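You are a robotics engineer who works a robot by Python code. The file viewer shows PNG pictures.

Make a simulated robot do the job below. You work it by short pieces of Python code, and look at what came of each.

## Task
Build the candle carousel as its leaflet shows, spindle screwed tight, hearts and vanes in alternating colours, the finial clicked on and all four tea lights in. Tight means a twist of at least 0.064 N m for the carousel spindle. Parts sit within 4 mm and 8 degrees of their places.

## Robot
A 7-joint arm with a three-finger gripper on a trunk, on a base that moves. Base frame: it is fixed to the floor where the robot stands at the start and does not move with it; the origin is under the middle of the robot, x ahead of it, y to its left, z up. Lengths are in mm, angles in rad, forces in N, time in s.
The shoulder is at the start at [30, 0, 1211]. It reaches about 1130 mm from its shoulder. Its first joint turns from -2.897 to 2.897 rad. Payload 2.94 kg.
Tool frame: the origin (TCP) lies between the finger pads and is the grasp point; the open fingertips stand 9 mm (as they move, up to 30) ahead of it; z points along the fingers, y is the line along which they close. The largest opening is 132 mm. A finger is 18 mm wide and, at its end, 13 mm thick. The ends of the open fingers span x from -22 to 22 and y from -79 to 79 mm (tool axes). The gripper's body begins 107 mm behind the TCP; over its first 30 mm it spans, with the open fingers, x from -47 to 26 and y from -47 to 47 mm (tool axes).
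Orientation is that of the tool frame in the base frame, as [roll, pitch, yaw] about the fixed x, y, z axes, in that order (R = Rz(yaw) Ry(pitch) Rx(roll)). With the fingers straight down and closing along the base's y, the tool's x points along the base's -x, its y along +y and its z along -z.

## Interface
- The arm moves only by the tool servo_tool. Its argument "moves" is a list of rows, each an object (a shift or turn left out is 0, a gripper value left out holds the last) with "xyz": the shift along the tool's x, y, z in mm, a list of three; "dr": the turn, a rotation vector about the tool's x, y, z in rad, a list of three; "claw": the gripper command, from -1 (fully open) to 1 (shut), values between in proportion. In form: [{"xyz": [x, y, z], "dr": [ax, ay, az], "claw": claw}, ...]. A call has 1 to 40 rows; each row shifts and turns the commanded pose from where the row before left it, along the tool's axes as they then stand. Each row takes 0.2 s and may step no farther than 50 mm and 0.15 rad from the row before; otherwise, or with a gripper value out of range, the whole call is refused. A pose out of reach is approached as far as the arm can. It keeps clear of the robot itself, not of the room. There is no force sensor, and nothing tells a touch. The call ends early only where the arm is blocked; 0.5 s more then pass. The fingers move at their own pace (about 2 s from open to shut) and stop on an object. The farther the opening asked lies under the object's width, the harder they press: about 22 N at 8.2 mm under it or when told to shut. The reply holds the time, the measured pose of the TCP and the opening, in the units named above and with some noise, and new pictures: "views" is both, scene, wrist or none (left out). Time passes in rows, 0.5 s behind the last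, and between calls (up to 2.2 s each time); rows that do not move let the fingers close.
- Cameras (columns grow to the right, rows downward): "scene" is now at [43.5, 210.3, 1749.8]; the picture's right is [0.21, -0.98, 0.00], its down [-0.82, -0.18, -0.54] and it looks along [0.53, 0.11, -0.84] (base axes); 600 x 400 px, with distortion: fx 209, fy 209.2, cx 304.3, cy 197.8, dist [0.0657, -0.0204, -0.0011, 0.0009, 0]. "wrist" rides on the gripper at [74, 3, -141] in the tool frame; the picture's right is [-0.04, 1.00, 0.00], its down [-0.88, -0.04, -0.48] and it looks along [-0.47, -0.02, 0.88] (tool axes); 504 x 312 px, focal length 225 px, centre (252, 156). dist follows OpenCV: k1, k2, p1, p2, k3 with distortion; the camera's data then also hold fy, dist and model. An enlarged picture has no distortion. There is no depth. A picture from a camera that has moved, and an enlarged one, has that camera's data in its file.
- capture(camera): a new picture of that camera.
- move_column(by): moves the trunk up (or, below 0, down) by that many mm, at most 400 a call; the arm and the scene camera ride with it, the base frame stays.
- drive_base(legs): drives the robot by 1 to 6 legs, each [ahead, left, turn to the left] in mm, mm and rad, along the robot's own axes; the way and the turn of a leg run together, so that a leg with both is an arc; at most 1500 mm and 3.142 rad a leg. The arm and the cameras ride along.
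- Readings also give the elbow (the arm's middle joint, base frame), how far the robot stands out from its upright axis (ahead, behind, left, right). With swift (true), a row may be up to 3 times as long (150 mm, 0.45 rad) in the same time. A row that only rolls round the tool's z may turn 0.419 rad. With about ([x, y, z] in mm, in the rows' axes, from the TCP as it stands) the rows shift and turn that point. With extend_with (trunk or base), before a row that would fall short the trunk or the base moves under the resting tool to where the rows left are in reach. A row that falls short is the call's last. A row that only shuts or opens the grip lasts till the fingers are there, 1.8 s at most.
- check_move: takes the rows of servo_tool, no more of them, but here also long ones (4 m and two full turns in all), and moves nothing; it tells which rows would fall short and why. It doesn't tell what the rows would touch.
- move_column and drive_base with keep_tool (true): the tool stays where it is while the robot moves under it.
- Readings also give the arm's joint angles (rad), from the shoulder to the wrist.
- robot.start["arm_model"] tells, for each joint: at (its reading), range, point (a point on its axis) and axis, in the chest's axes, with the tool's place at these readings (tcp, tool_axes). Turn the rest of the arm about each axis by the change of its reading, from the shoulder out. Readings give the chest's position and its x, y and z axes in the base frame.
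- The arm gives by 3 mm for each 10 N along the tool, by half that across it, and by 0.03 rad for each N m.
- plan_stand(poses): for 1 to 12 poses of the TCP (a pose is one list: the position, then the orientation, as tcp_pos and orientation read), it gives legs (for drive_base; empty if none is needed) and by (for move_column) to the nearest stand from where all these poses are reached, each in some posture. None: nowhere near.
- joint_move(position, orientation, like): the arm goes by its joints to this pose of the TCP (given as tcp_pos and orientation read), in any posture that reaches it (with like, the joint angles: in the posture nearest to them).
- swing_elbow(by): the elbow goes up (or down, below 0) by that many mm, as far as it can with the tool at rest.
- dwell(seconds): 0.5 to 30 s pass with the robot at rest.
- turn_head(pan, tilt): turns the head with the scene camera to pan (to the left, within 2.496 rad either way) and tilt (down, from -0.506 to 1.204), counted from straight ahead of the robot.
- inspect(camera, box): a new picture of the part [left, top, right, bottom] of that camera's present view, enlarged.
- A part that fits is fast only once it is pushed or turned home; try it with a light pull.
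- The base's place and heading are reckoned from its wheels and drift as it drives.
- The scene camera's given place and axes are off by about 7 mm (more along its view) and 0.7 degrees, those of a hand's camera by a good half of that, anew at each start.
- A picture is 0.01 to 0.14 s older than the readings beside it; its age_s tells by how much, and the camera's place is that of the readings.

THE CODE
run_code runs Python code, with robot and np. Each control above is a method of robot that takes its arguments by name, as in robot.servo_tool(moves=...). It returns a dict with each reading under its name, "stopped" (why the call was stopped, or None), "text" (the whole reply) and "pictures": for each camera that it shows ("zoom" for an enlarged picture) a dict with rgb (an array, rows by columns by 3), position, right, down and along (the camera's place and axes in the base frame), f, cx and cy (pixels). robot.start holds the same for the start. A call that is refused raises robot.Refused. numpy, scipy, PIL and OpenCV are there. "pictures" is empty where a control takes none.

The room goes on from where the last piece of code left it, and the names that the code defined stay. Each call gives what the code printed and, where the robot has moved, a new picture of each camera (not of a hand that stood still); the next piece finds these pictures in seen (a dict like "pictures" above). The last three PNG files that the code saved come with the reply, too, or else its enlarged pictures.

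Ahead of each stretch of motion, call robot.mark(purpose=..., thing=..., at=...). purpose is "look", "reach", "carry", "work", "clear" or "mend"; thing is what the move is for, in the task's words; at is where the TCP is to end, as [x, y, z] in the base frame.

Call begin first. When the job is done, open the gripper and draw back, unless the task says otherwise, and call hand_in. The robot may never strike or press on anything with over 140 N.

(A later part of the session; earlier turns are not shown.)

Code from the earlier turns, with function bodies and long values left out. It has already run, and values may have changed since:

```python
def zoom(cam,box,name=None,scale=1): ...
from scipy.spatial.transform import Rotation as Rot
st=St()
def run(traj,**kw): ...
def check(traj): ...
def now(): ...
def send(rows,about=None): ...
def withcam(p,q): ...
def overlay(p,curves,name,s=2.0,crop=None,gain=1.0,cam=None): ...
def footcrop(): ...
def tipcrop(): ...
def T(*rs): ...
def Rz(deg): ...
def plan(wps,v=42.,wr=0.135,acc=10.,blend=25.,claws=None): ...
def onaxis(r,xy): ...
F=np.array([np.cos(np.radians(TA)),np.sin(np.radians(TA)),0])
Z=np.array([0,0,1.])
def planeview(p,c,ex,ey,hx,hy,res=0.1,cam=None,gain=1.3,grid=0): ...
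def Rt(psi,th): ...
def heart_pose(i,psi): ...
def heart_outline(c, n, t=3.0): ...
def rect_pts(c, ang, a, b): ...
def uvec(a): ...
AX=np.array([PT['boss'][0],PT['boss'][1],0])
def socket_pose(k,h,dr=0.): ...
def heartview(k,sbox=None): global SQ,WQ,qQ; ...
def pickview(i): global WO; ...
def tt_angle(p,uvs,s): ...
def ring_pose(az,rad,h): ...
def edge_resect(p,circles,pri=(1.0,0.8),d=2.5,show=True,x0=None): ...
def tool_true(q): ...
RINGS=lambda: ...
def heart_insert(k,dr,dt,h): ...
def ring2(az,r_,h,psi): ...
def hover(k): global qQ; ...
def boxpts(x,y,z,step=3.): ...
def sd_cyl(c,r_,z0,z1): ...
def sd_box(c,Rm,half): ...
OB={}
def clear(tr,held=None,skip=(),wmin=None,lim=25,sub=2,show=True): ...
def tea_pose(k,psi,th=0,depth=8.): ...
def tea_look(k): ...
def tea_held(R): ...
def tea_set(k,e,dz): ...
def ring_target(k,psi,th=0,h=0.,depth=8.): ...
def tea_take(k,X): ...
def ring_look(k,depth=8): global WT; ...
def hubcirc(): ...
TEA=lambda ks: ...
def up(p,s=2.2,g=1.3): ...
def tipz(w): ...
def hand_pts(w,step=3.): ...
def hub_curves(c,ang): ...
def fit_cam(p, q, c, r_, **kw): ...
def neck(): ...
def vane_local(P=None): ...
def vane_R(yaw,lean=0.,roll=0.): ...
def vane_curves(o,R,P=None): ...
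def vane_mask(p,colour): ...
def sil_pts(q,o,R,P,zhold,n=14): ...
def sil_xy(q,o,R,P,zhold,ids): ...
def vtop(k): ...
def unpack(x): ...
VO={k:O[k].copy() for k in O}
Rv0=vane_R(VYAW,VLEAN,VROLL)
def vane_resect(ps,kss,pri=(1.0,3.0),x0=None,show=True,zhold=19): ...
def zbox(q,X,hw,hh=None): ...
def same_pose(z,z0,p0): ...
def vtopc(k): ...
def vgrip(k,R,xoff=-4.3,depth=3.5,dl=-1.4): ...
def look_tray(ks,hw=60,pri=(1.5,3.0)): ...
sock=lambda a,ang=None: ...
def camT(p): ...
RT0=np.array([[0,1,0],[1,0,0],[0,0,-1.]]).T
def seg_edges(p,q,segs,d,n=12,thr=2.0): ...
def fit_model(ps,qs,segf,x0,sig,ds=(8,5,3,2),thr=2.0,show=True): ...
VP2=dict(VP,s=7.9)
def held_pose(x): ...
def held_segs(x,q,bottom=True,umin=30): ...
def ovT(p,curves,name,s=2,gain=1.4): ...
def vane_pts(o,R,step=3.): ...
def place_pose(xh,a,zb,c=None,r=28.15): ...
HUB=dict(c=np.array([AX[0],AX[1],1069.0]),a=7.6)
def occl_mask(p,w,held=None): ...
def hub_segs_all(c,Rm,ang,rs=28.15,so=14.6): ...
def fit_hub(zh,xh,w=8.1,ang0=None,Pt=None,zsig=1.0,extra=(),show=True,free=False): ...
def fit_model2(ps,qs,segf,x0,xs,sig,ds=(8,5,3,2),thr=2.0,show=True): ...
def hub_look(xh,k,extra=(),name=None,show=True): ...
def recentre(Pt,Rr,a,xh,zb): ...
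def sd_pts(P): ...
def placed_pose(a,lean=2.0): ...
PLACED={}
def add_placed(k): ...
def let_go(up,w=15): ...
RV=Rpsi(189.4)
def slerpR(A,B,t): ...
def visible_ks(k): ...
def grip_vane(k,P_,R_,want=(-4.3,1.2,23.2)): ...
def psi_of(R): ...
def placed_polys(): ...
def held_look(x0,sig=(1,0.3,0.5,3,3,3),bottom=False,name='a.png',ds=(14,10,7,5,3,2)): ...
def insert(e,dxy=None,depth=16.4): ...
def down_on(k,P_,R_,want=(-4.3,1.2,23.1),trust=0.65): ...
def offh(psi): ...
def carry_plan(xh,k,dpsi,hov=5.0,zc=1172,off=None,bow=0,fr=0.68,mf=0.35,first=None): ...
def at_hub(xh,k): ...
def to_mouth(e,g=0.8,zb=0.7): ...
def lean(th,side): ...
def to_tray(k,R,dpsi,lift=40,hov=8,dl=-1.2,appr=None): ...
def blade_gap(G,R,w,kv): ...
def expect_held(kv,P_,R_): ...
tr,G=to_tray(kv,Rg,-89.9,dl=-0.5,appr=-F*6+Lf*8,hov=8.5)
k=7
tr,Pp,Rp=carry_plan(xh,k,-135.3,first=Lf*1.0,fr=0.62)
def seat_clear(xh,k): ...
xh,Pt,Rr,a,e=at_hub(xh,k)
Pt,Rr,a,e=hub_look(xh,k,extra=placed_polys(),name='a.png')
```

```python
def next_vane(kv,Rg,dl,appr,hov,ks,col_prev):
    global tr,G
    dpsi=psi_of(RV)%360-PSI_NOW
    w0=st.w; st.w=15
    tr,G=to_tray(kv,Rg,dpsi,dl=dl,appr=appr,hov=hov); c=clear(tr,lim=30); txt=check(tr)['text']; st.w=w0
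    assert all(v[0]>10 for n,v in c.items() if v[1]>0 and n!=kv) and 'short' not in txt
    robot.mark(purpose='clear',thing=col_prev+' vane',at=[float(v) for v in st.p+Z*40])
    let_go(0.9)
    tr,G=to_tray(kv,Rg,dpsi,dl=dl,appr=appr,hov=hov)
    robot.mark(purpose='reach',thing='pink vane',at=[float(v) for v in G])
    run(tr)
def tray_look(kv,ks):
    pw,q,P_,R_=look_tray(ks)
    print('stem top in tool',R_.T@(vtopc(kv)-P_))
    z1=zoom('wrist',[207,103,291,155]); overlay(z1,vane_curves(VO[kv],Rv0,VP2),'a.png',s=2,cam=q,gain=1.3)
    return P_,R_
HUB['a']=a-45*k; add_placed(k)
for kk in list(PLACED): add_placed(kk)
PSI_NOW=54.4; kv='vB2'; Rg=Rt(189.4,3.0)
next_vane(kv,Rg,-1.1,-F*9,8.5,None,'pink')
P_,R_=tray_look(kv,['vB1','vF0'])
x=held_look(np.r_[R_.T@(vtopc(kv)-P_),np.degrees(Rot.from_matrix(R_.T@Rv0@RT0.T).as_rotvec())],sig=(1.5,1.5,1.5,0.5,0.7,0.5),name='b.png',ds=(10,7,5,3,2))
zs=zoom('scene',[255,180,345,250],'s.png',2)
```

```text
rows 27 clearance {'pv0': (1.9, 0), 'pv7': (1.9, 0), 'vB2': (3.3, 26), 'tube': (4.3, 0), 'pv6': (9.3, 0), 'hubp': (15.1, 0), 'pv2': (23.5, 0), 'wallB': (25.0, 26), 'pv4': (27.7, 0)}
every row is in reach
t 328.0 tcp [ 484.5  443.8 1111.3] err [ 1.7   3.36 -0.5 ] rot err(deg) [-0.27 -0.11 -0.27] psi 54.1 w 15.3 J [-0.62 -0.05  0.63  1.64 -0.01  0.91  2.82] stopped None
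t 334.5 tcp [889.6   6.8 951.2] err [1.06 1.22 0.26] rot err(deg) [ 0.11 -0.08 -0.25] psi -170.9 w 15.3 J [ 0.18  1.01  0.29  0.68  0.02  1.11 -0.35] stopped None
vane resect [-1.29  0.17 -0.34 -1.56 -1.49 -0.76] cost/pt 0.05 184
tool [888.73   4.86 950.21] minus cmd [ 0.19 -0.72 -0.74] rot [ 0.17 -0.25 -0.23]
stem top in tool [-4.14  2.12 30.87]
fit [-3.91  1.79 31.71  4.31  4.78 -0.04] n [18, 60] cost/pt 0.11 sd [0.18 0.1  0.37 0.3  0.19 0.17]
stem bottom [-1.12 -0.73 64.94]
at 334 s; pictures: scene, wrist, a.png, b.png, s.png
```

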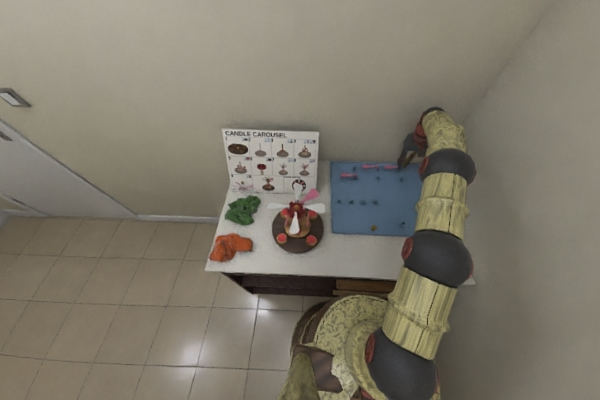

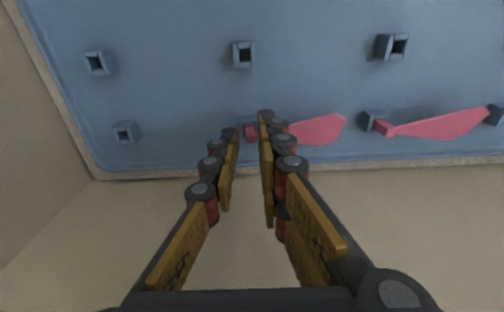

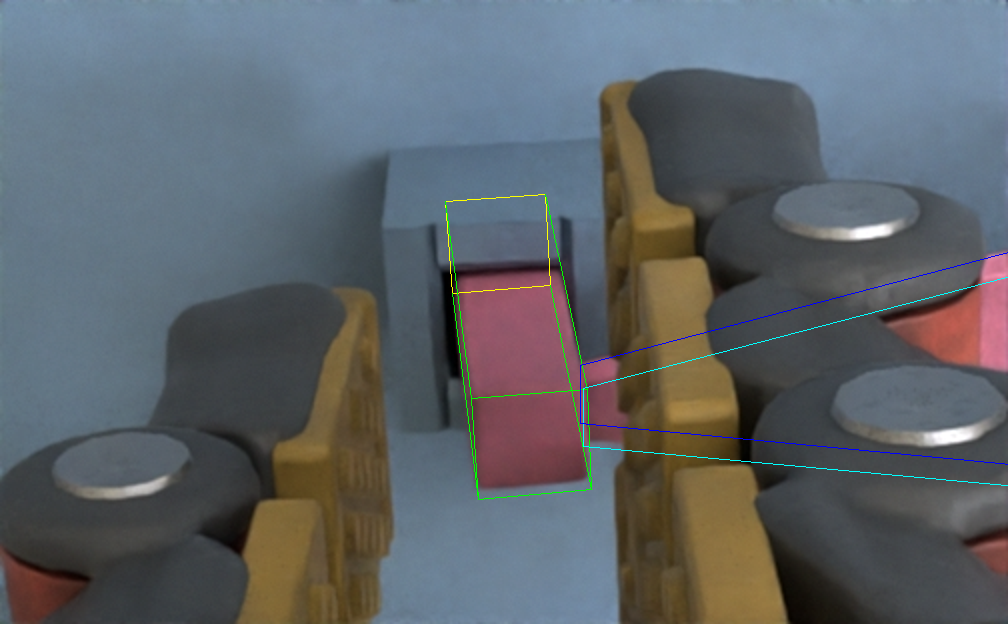

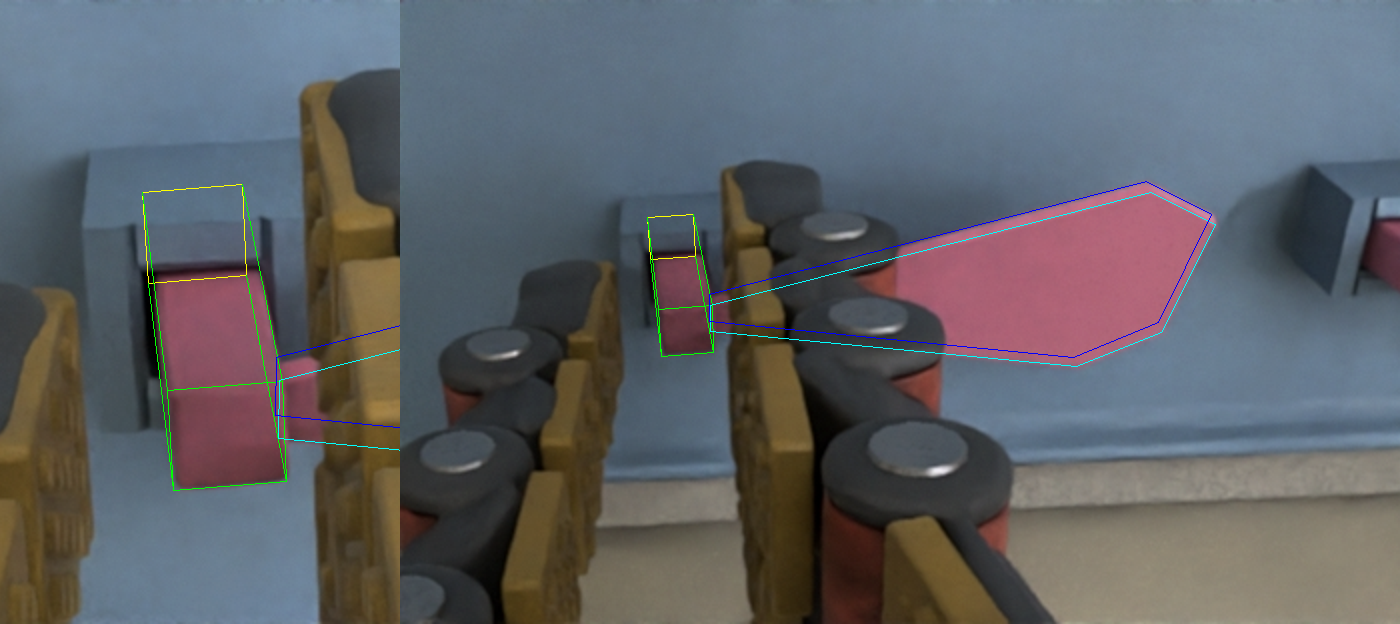

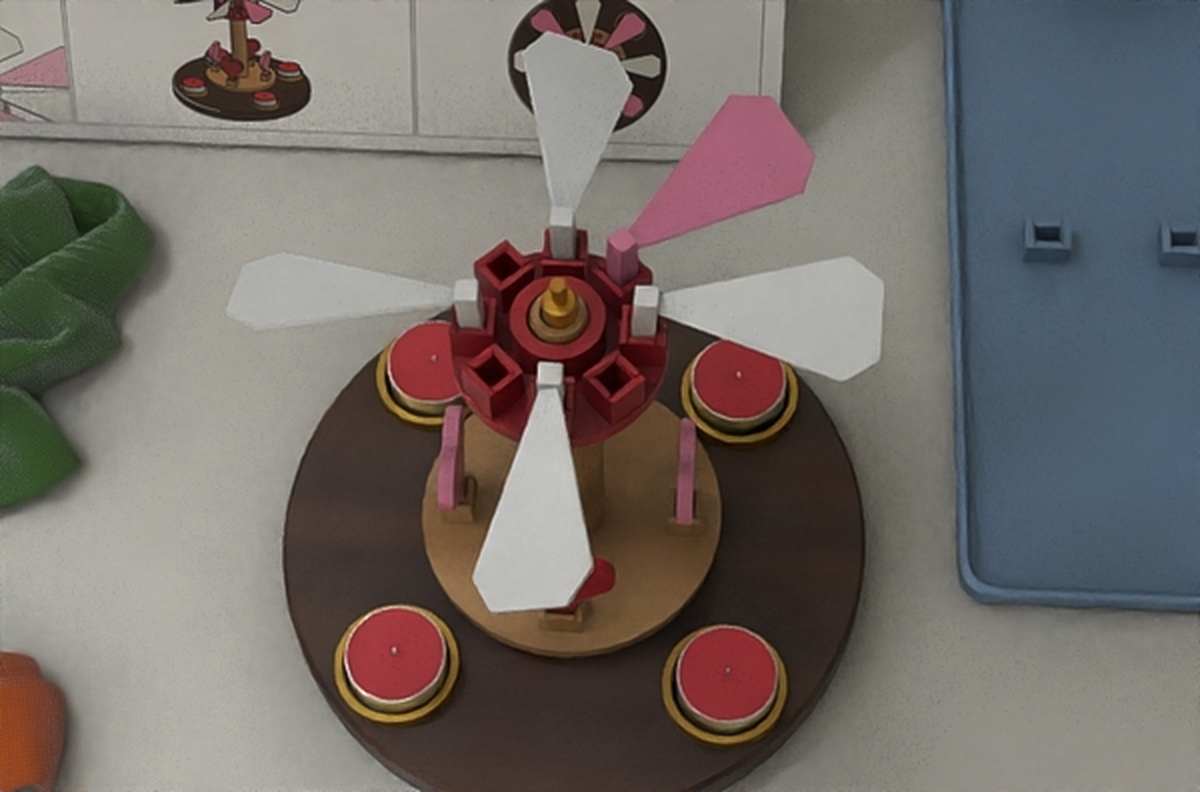

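```python
down_on(kv,P_,R_,want=(-4.2,1.5,22.8),trust=0.85)
P_,R_=tray_look(kv,['vB1','vF0'])
x=held_look(np.r_[R_.T@(vtopc(kv)-P_),np.degrees(Rot.from_matrix(R_.T@Rv0@RT0.T).as_rotvec())],sig=(1.5,1.5,1.5,0.5,0.7,0.5),name='b.png',ds=(10,7,5,3,2))
```

```text
shift [ 0.26  0.52 -8.16]
t 335.6 tcp [890.1   9.2 944.7] err [1.3  3.1  1.92] rot err(deg) [ 0.11 -0.08 -0.25] psi -170.9 w 15.3 J [ 0.18  1.02  0.29  0.68  0.02  1.1  -0.35] stopped None
vane resect [-1.76 -0.    0.49 -1.05 -2.41 -0.95] cost/pt 0.04 183
tool [889.09   5.92 943.72] minus cmd [ 0.29 -0.18  0.94] rot [ 0.11 -0.19 -0.21]
stem top in tool [-4.01  1.17 24.35]
fit [-3.96  0.57 24.64  4.34  4.83 -0.3 ] n [21, 60] cost/pt 0.09 sd [0.17 0.09 0.33 0.28 0.18 0.16]
stem bottom [-1.15 -1.96 57.86]
at 336 s; pictures: scene, wrist, a.png, b.png
```

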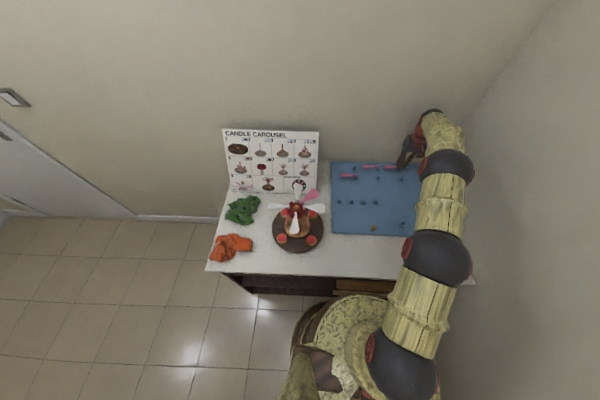

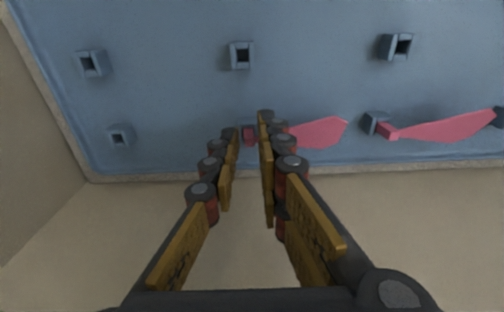

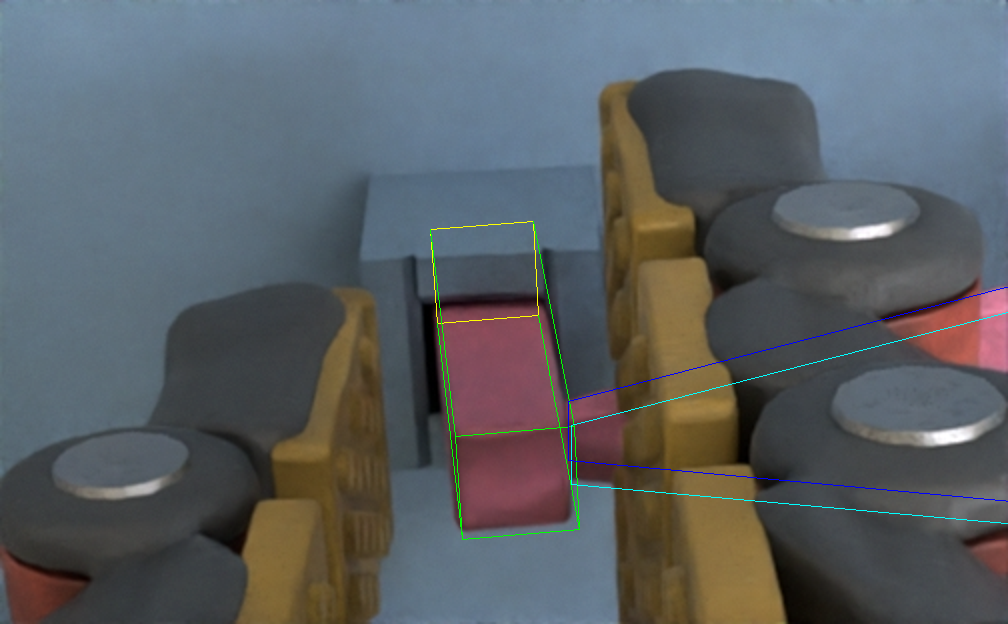

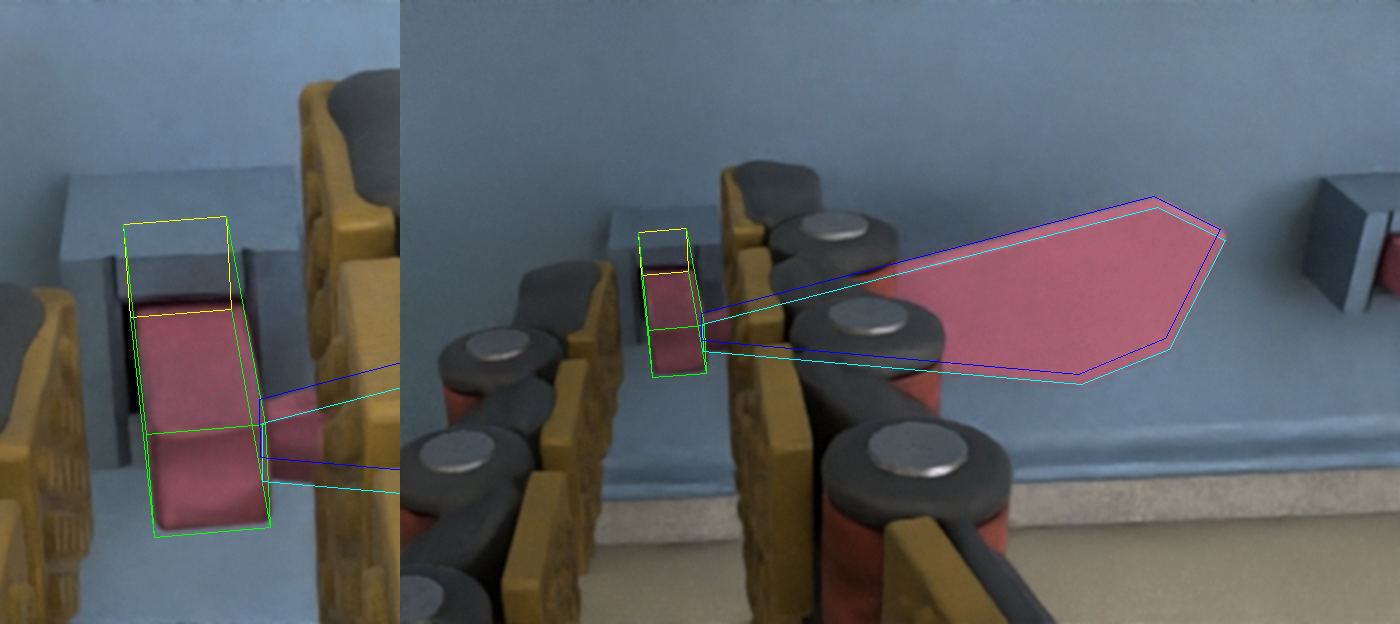

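```python
send([{'xyz':[0.2,-0.5,1.3]},{'xyz':[0,0,0]},{'claw':1.0}]); st.w=0
xh=held_look([-3.8,0.2,23.4,1.5,4.2,0.6])
```

```text
t 336.7 tcp [889.4   8.  941.3] err [ 0.65  2.41 -0.17] rot err(deg) [ 0.17 -0.13 -0.19] psi -170.8 w 8.2 J [ 0.18  1.02  0.29  0.67  0.02  1.1  -0.35] stopped None
fit [-2.94  0.18 23.43  2.37  3.81  0.71] n [19, 60] cost/pt 0.06 sd [0.15 0.09 0.31 0.3  0.18 0.16]
stem bottom [-0.71 -1.19 56.76]
at 337 s; pictures: scene, wrist, a.png
```

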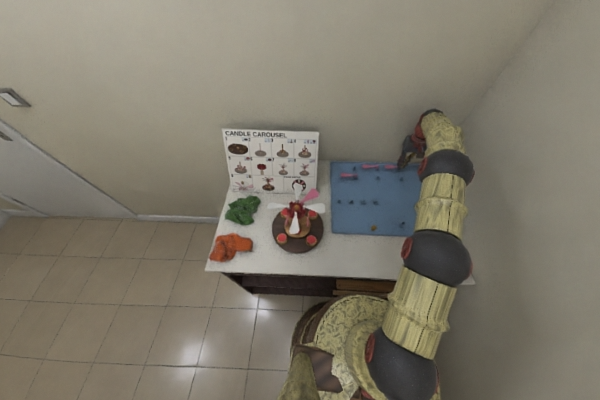

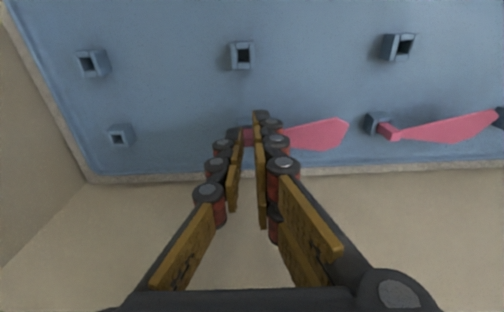

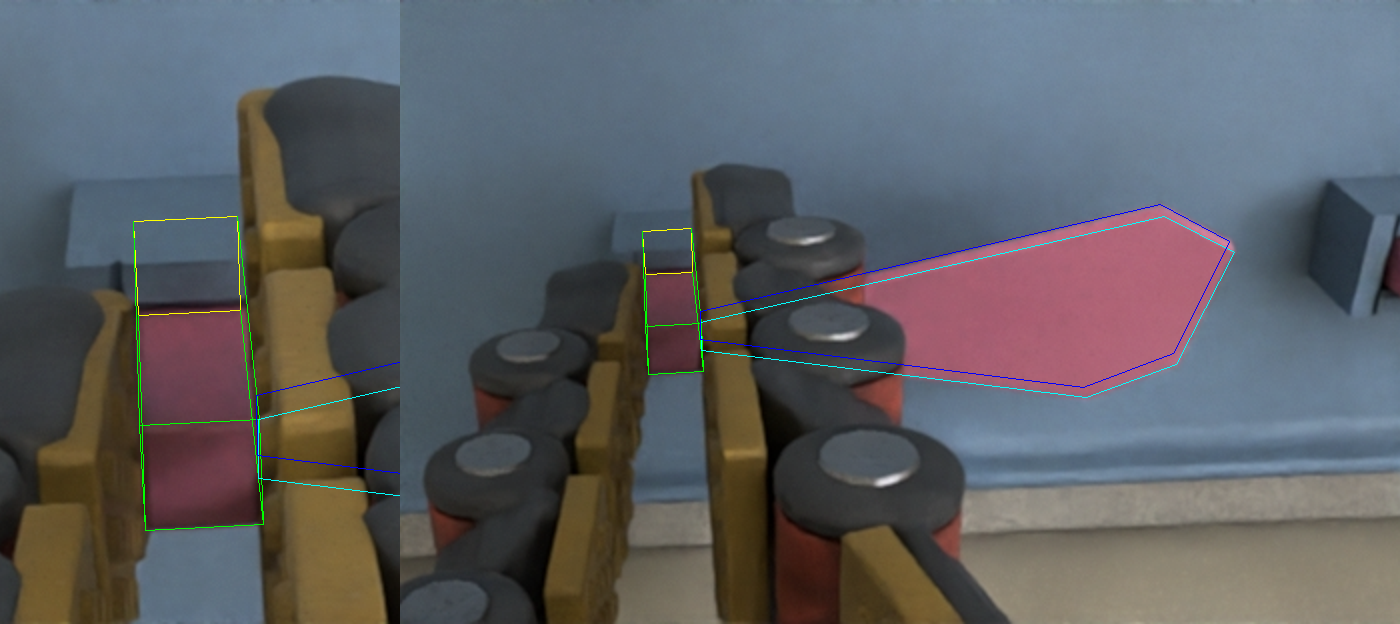

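```python
OB.pop(kv); k=3; xh[3]=min(xh[3],1.2)
H=vane_pts(*held_pose(xh))
tr,Pp,Rp=carry_plan(xh,k,HUB['a']+45*k+90-189.4,fr=0.68,zc=1178)
c=clear(tr,held=H,lim=40); txt=check(tr)['text']; seat_clear(xh,k)
assert 'short' not in txt and all(v[0]>12 for n,v in c.items() if 0<v[1]<len(tr)-3) and all(v[0]>3.5 for n,v in c.items() if v[1]>0)
run(tr)
xh,Pt,Rr,a,e=at_hub(xh,k)
```

```text
rows 28 clearance {'tray': (0.7, 0), 'hubp': (4.3, 27), 'pv4': (10.2, 27), 'pv2': (12.7, 27), 'tube': (13.9, 27), 'wallB': (24.8, 0), 'pv7': (30.0, 20), 'pv6': (30.1, 20), 'vB1': (32.5, 0), 'pv0': (33.1, 20)}
every row is in reach
seated, opening 8 {'tube': 5.3, 'pv2': 5.7, 'pv4': 2.0}
seated, opening 15 {'tube': 1.7, 'pv2': 6.9, 'pv4': 2.2}
t 343.5 tcp [ 434.2  466.2 1131.6] err [ 1.44  1.21 -0.6 ] rot err(deg) [ 0.11 -0.08 -0.02] psi -126.1 w 8.2 J [-0.7  -0.16  0.64  1.72  0.05  0.88 -0.28] stopped None
fit [-2.8   0.04 23.36  2.11  1.17  1.53] n [18, 60] cost/pt 0.09 sd [0.12 0.09 0.24 0.26 0.22 0.14]
stem bottom [-2.1  -1.18 56.76]
fit [-2.78 -0.03 23.34  2.08  0.96  1.48] n [20, 64] cost/pt 0.10 sd [0.08 0.12 0.15 0.26 0.22 0.13]
stem bottom [-2.2  -1.24 56.75]
fit [ 2.07  0.16 -0.63  8.2  28.32 14.64] n [119] cost/pt 0.10 sd [0.14 0.08 0.38 0.09 0.03 0.03]
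tool [ 433.2   464.83 1130.46] minus cmd [ 0.44 -0.15 -1.74] hub angle 8.20 | stem end - socket [ 1.47 -0.58  4.98] vane rot [ 1.8  -2.47 -0.83]
at 343 s; pictures: scene, wrist, b.png, a.png
```

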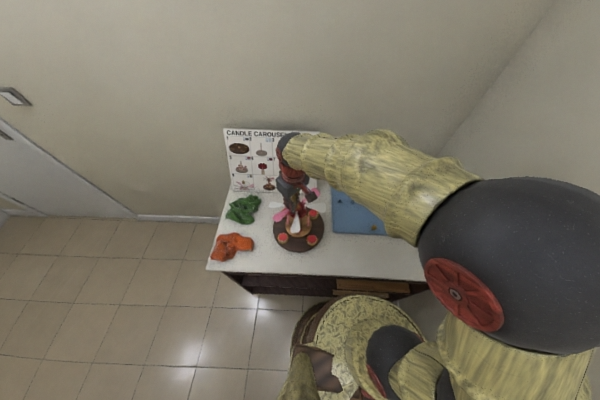

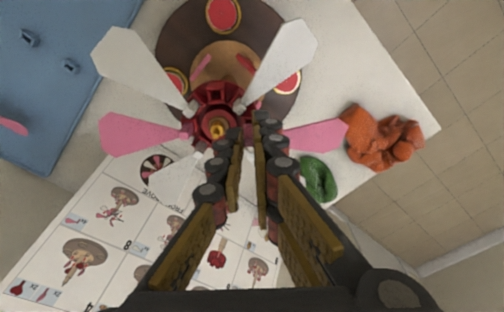

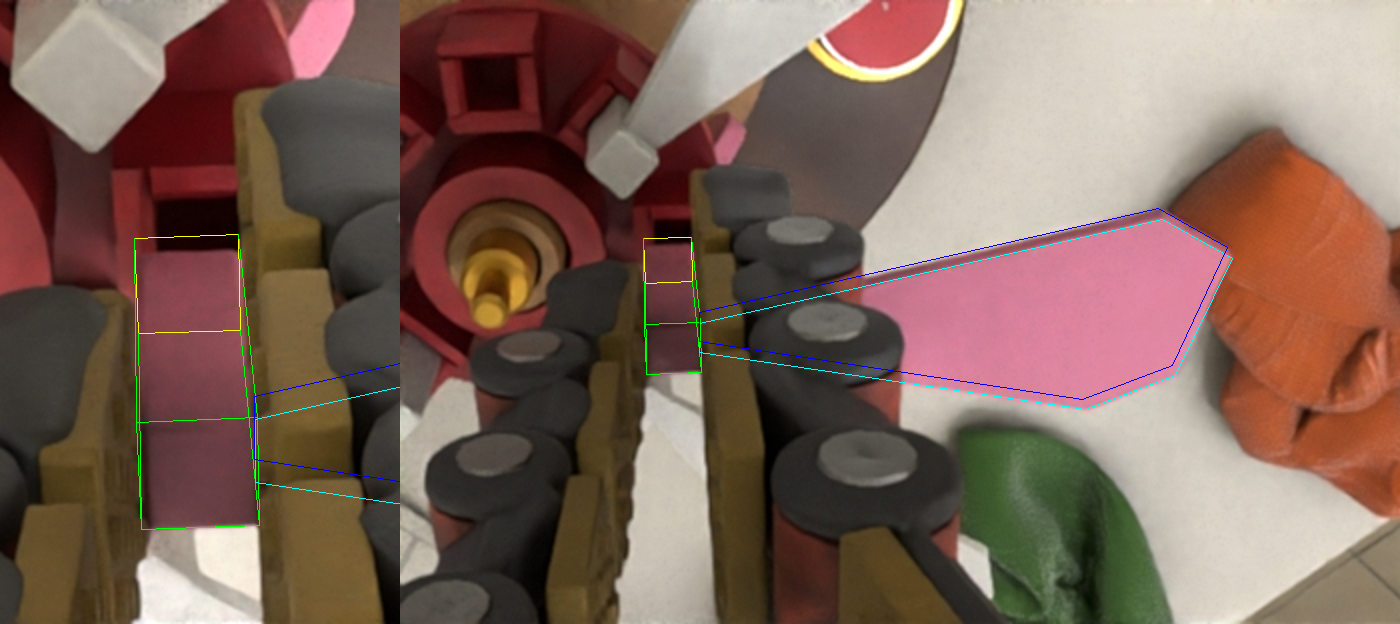

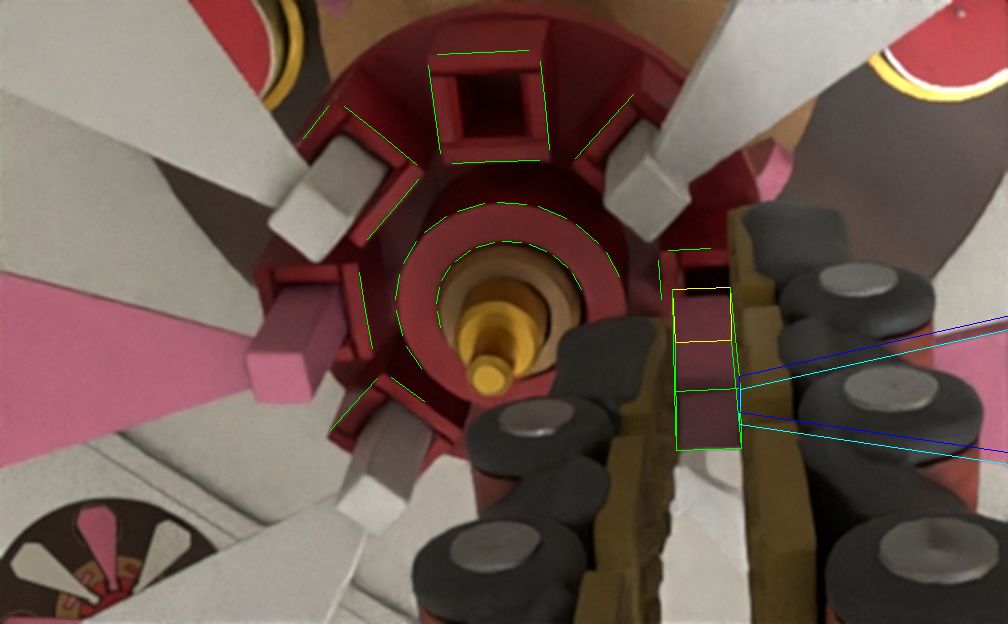

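```python
x0=xh.copy(); x0[4]=-0.6
xb=held_look(x0,sig=(0.2,0.3,0.2,2,2,2),bottom=True,ds=(4,3,2),name='b.png')
xa=held_look(xb,sig=(0.5,0.3,0.3,2,2,2),bottom=False,ds=(4,3,2),name='c.png')
z1=zoom('wrist',[207,103,291,155],'z.png',2)
```

```text
fit [-2.78 -0.03 23.35  2.06  0.99  1.48] n [21, 64] cost/pt 0.10 sd [0.07 0.13 0.15 0.27 0.22 0.13]
stem bottom [-2.19 -1.23 56.75]
fit [-2.78 -0.07 23.3   2.01  1.24  1.49] n [18, 60] cost/pt 0.08 sd [0.11 0.09 0.23 0.27 0.21 0.14]
stem bottom [-2.03 -1.23 56.7 ]
at 343 s; pictures: b.png, c.png, z.png
```

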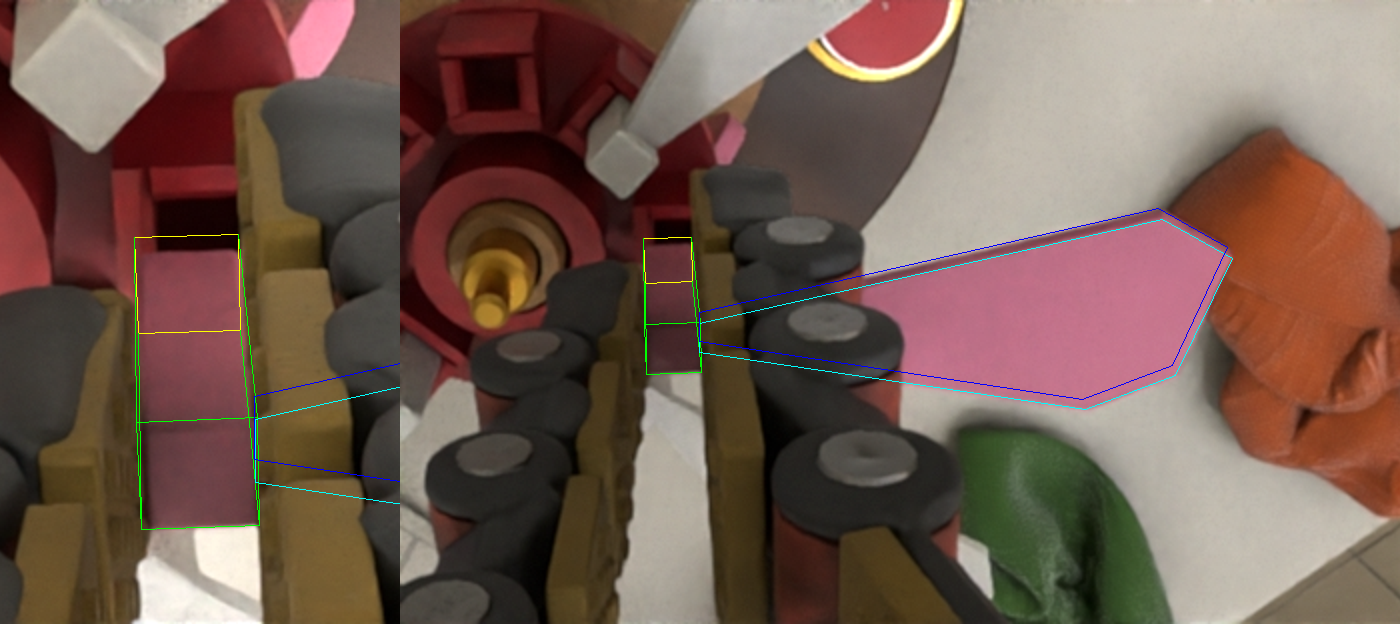

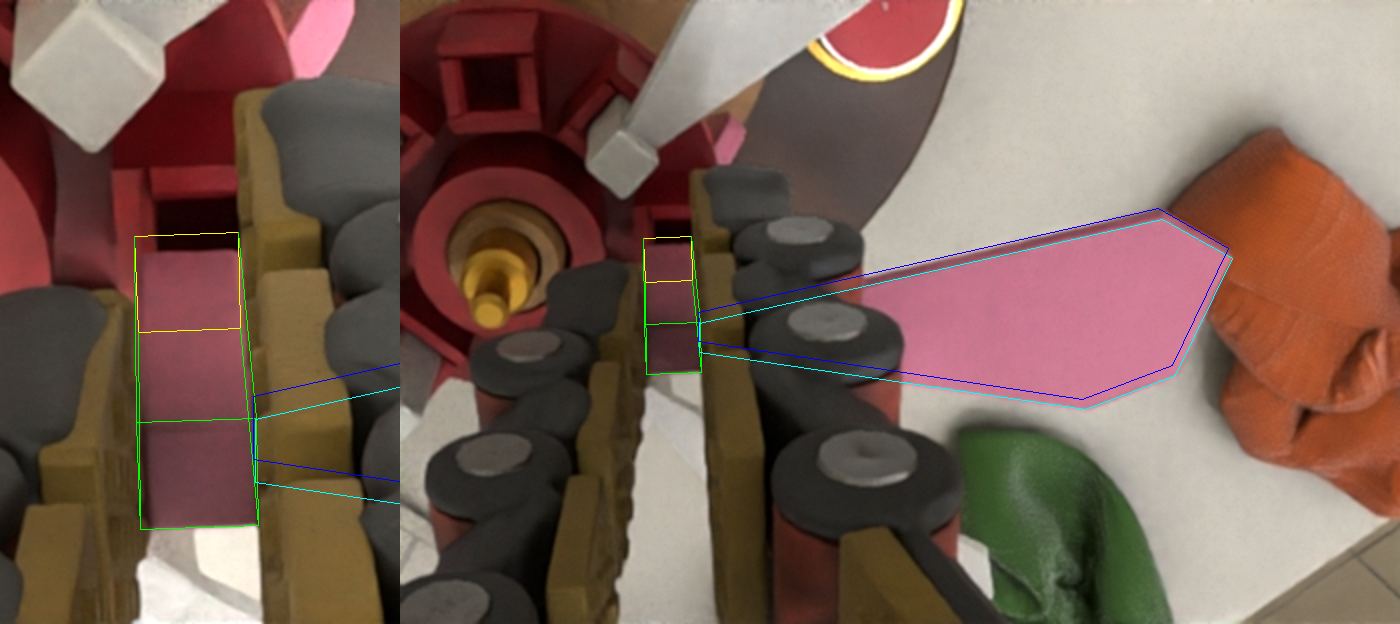

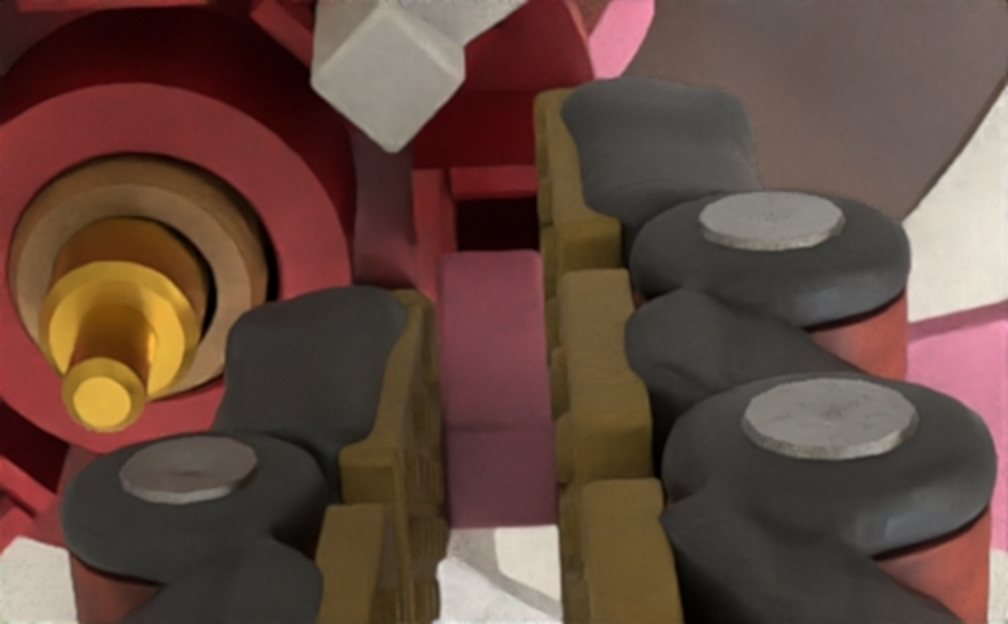

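```python
xh=np.array([-2.9,0.25,23.3,1.9,0.3,1.3]); print(held_pose(xh)[0])
Pc,Rc=recentre(Pt,Rr,a,xh,1070.3)
Rc=slerpR(st.R,Rc,0.85); o,_=held_pose(xh)
# keep the stem's end on target with the smaller turn
tgt=np.r_[AX[:2],1070.3]+HUB['rs']*uvec(a); Rtrue=Rc@st.R.T@Rr; Pc=st.p+(tgt-Rtrue@o-Pt); d=Pc-st.p; print(d,np.degrees(Rot.from_matrix(Rc@st.R.T).as_rotvec()))
run(plan([(Pc-Z*d[2]*0.45,slerpR(st.R,Rc,0.8),0,5),(Pc,Rc,0,3)],acc=3,blend=1))
Pt,Rr,a,e=hub_look(xh,k,extra=placed_polys())
z1=zoom('wrist',[207,103,291,155],'z.png',2)
```

```text
[-2.71 -0.86 56.71]
[ 0.85  2.02 -3.5 ] [-2.15  2.36  0.53]
t 344.9 tcp [ 434.6  470.2 1126.2] err [ 0.99  3.19 -2.5 ] rot err(deg) [-0.05 -0.06 -0.  ] psi -125.5 w 8.2 J [-0.7  -0.11  0.63  1.68  0.04  0.94 -0.28] stopped None
fit [ 1.19 -1.03 -0.13  8.21 28.32 14.63] n [122] cost/pt 0.09 sd [0.13 0.07 0.38 0.08 0.03 0.03]
tool [ 434.22  467.1  1126.  ] minus cmd [ 0.61  0.09 -2.7 ] hub angle 8.21 | stem end - socket [0.07 0.22 0.33] vane rot [ 0.35 -0.32 -0.01]
at 345 s; pictures: scene, wrist, z.png
```

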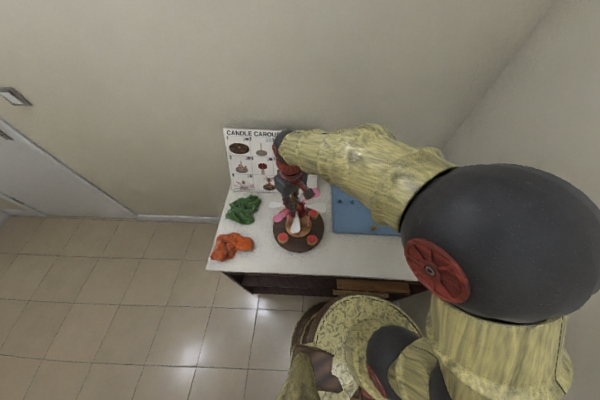

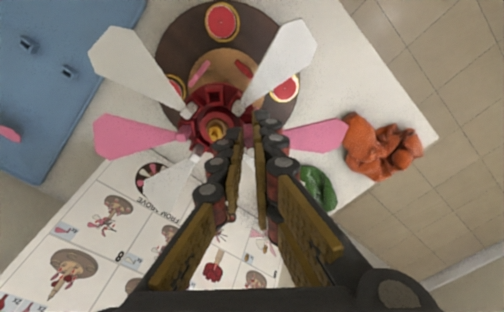

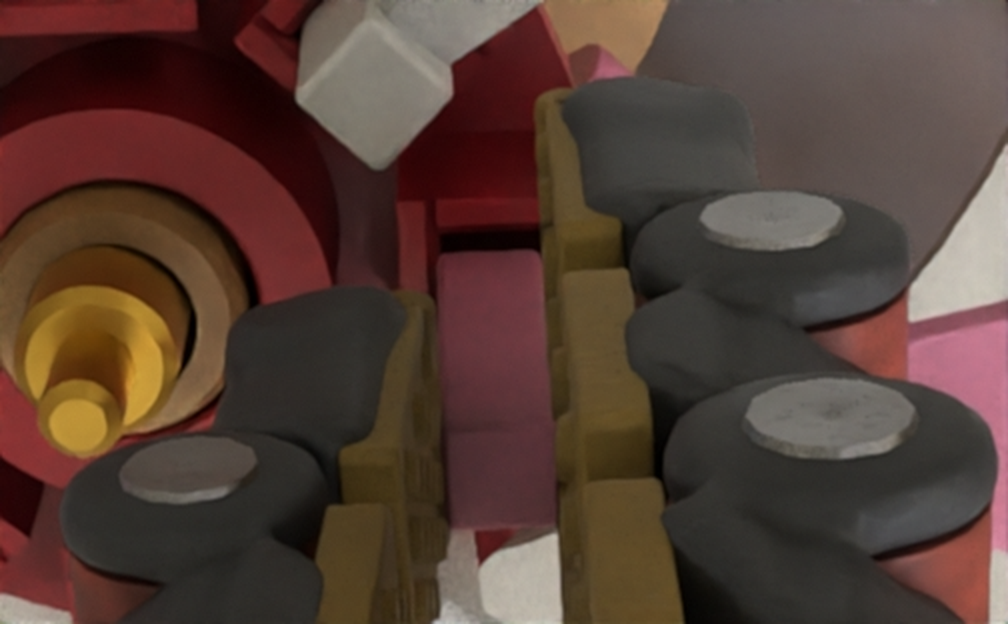

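```python
insert(e,dxy=np.array([-0.15,-0.3]),depth=16.4)
xa=held_look(xh,sig=(0.5,0.3,0.5,3,3,3),ds=(8,5,3,2),name='b.png')
Pt,Rr,a,e=hub_look(xh,k,extra=placed_polys(),name='a.png')
```

```text
t 346.6 tcp [ 433.8  470.9 1110.6] err [ 0.34  4.19 -1.37] rot err(deg) [-0.05 -0.06 -0.  ] psi -125.5 w 8.2 J [-0.7  -0.1   0.64  1.69  0.04  0.9  -0.28] stopped None
fit [-2.82  0.1  23.24  2.3   1.06  1.59] n [20, 60] cost/pt 0.08 sd [0.14 0.1  0.3  0.3  0.2  0.15]
stem bottom [-2.18 -1.23 56.64]
fit [ 1.45 -1.43 -0.61  7.59 28.32 14.64] n [110] cost/pt 0.11 sd [0.14 0.07 0.37 0.09 0.03 0.03]
tool [ 433.7   467.16 1109.98] minus cmd [ 0.24  0.45 -1.99] hub angle 7.59 | stem end - socket [ -0.7   -0.05 -15.69] vane rot [ 0.27 -0.26  0.56]
at 347 s; pictures: scene, wrist, b.png, a.png
```

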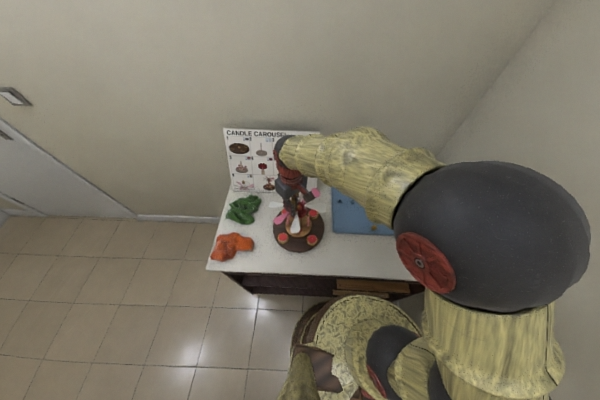

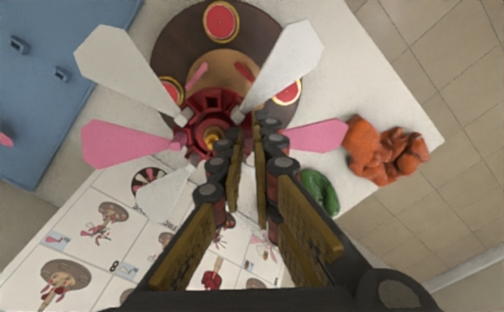

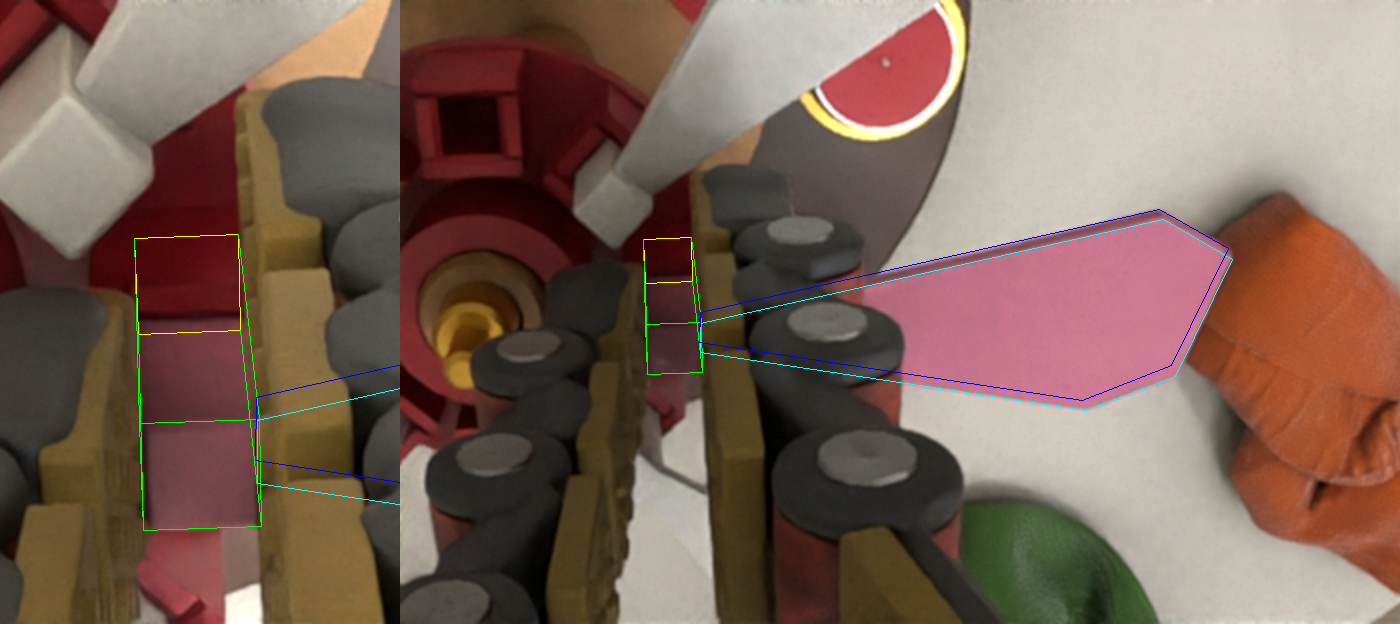

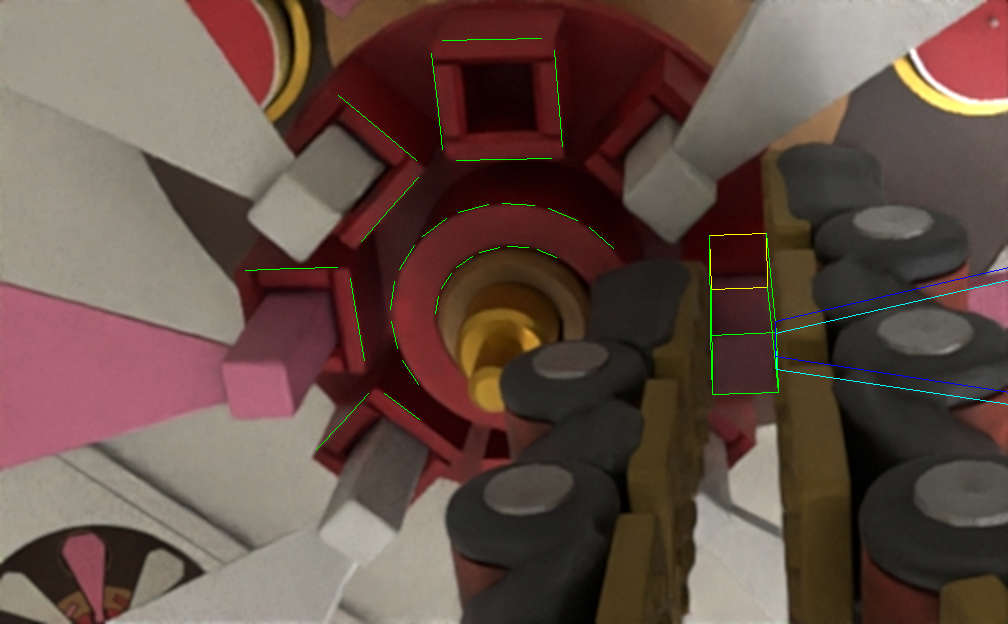

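```python
HUB['a']=a-45*k; add_placed(k)
for kk in list(PLACED): add_placed(kk)
OFFT=np.array([0.3,0.0,0.6])
PSI_NOW=234.5; kv='vB1'; Rg=Rt(189.4,2.5)
next_vane(kv,Rg,-1.1,-F*9,8.0,None,'pink')
def direct_look(kv,P0=None,name='b.png'):
    Pr,Rr=now(); P0=Pr-np.array([1.3,2.2,0]) if P0 is None else P0
    return held_look(np.r_[Rr.T@(vtopc(kv)-P0),np.degrees(Rot.from_matrix(Rr.T@Rv0@RT0.T).as_rotvec())],sig=(2,2,1.2,0.5,0.7,0.5),name=name,ds=(16,12,8,5,3,2))
P_,R_=tray_look(kv,['vF0'])
x=direct_look(kv,P_)
zs=zoom('scene',[255,180,345,250],'s.png',2)
```

```text
rows 24 clearance {'vB1': (2.4, 23), 'pv4': (2.5, 0), 'pv3': (3.1, 0), 'tube': (5.1, 0), 'pv2': (10.0, 0), 'hubp': (15.5, 0), 'wallB': (23.7, 23), 'pv6': (24.5, 0), 'pv0': (28.0, 0)}
every row is in reach
t 347.8 tcp [ 434.2  470.9 1111. ] err [ 0.74  4.19 -1.87] rot err(deg) [-0.14  0.   -0.  ] psi -125.5 w 15.3 J [-0.7  -0.1   0.64  1.69  0.04  0.9  -0.28] stopped None
t 353.1 tcp [872.1 121.7 950.5] err [2.05 2.71 0.61] rot err(deg) [-0.24 -0.18  0.13] psi -170.5 w 15.3 J [ 0.04  0.88  0.38  0.8   0.01  1.03 -0.21] stopped None
vane resect [-0.56 -0.07  0.82 -0.85 -2.81  0.69] cost/pt 0.08 94
tool [870.12 119.34 950.58] minus cmd [0.07 0.35 0.69] rot [-0.24 -0.25  0.05]
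stem top in tool [-4.01  0.87 31.17]
fit [-3.66  0.59 31.57  3.85  4.31  0.27] n [20, 60] cost/pt 0.10 sd [0.16 0.1  0.33 0.29 0.2  0.16]
stem bottom [-1.14 -1.65 64.84]
at 353 s; pictures: scene, wrist, a.png, b.png, s.png
```

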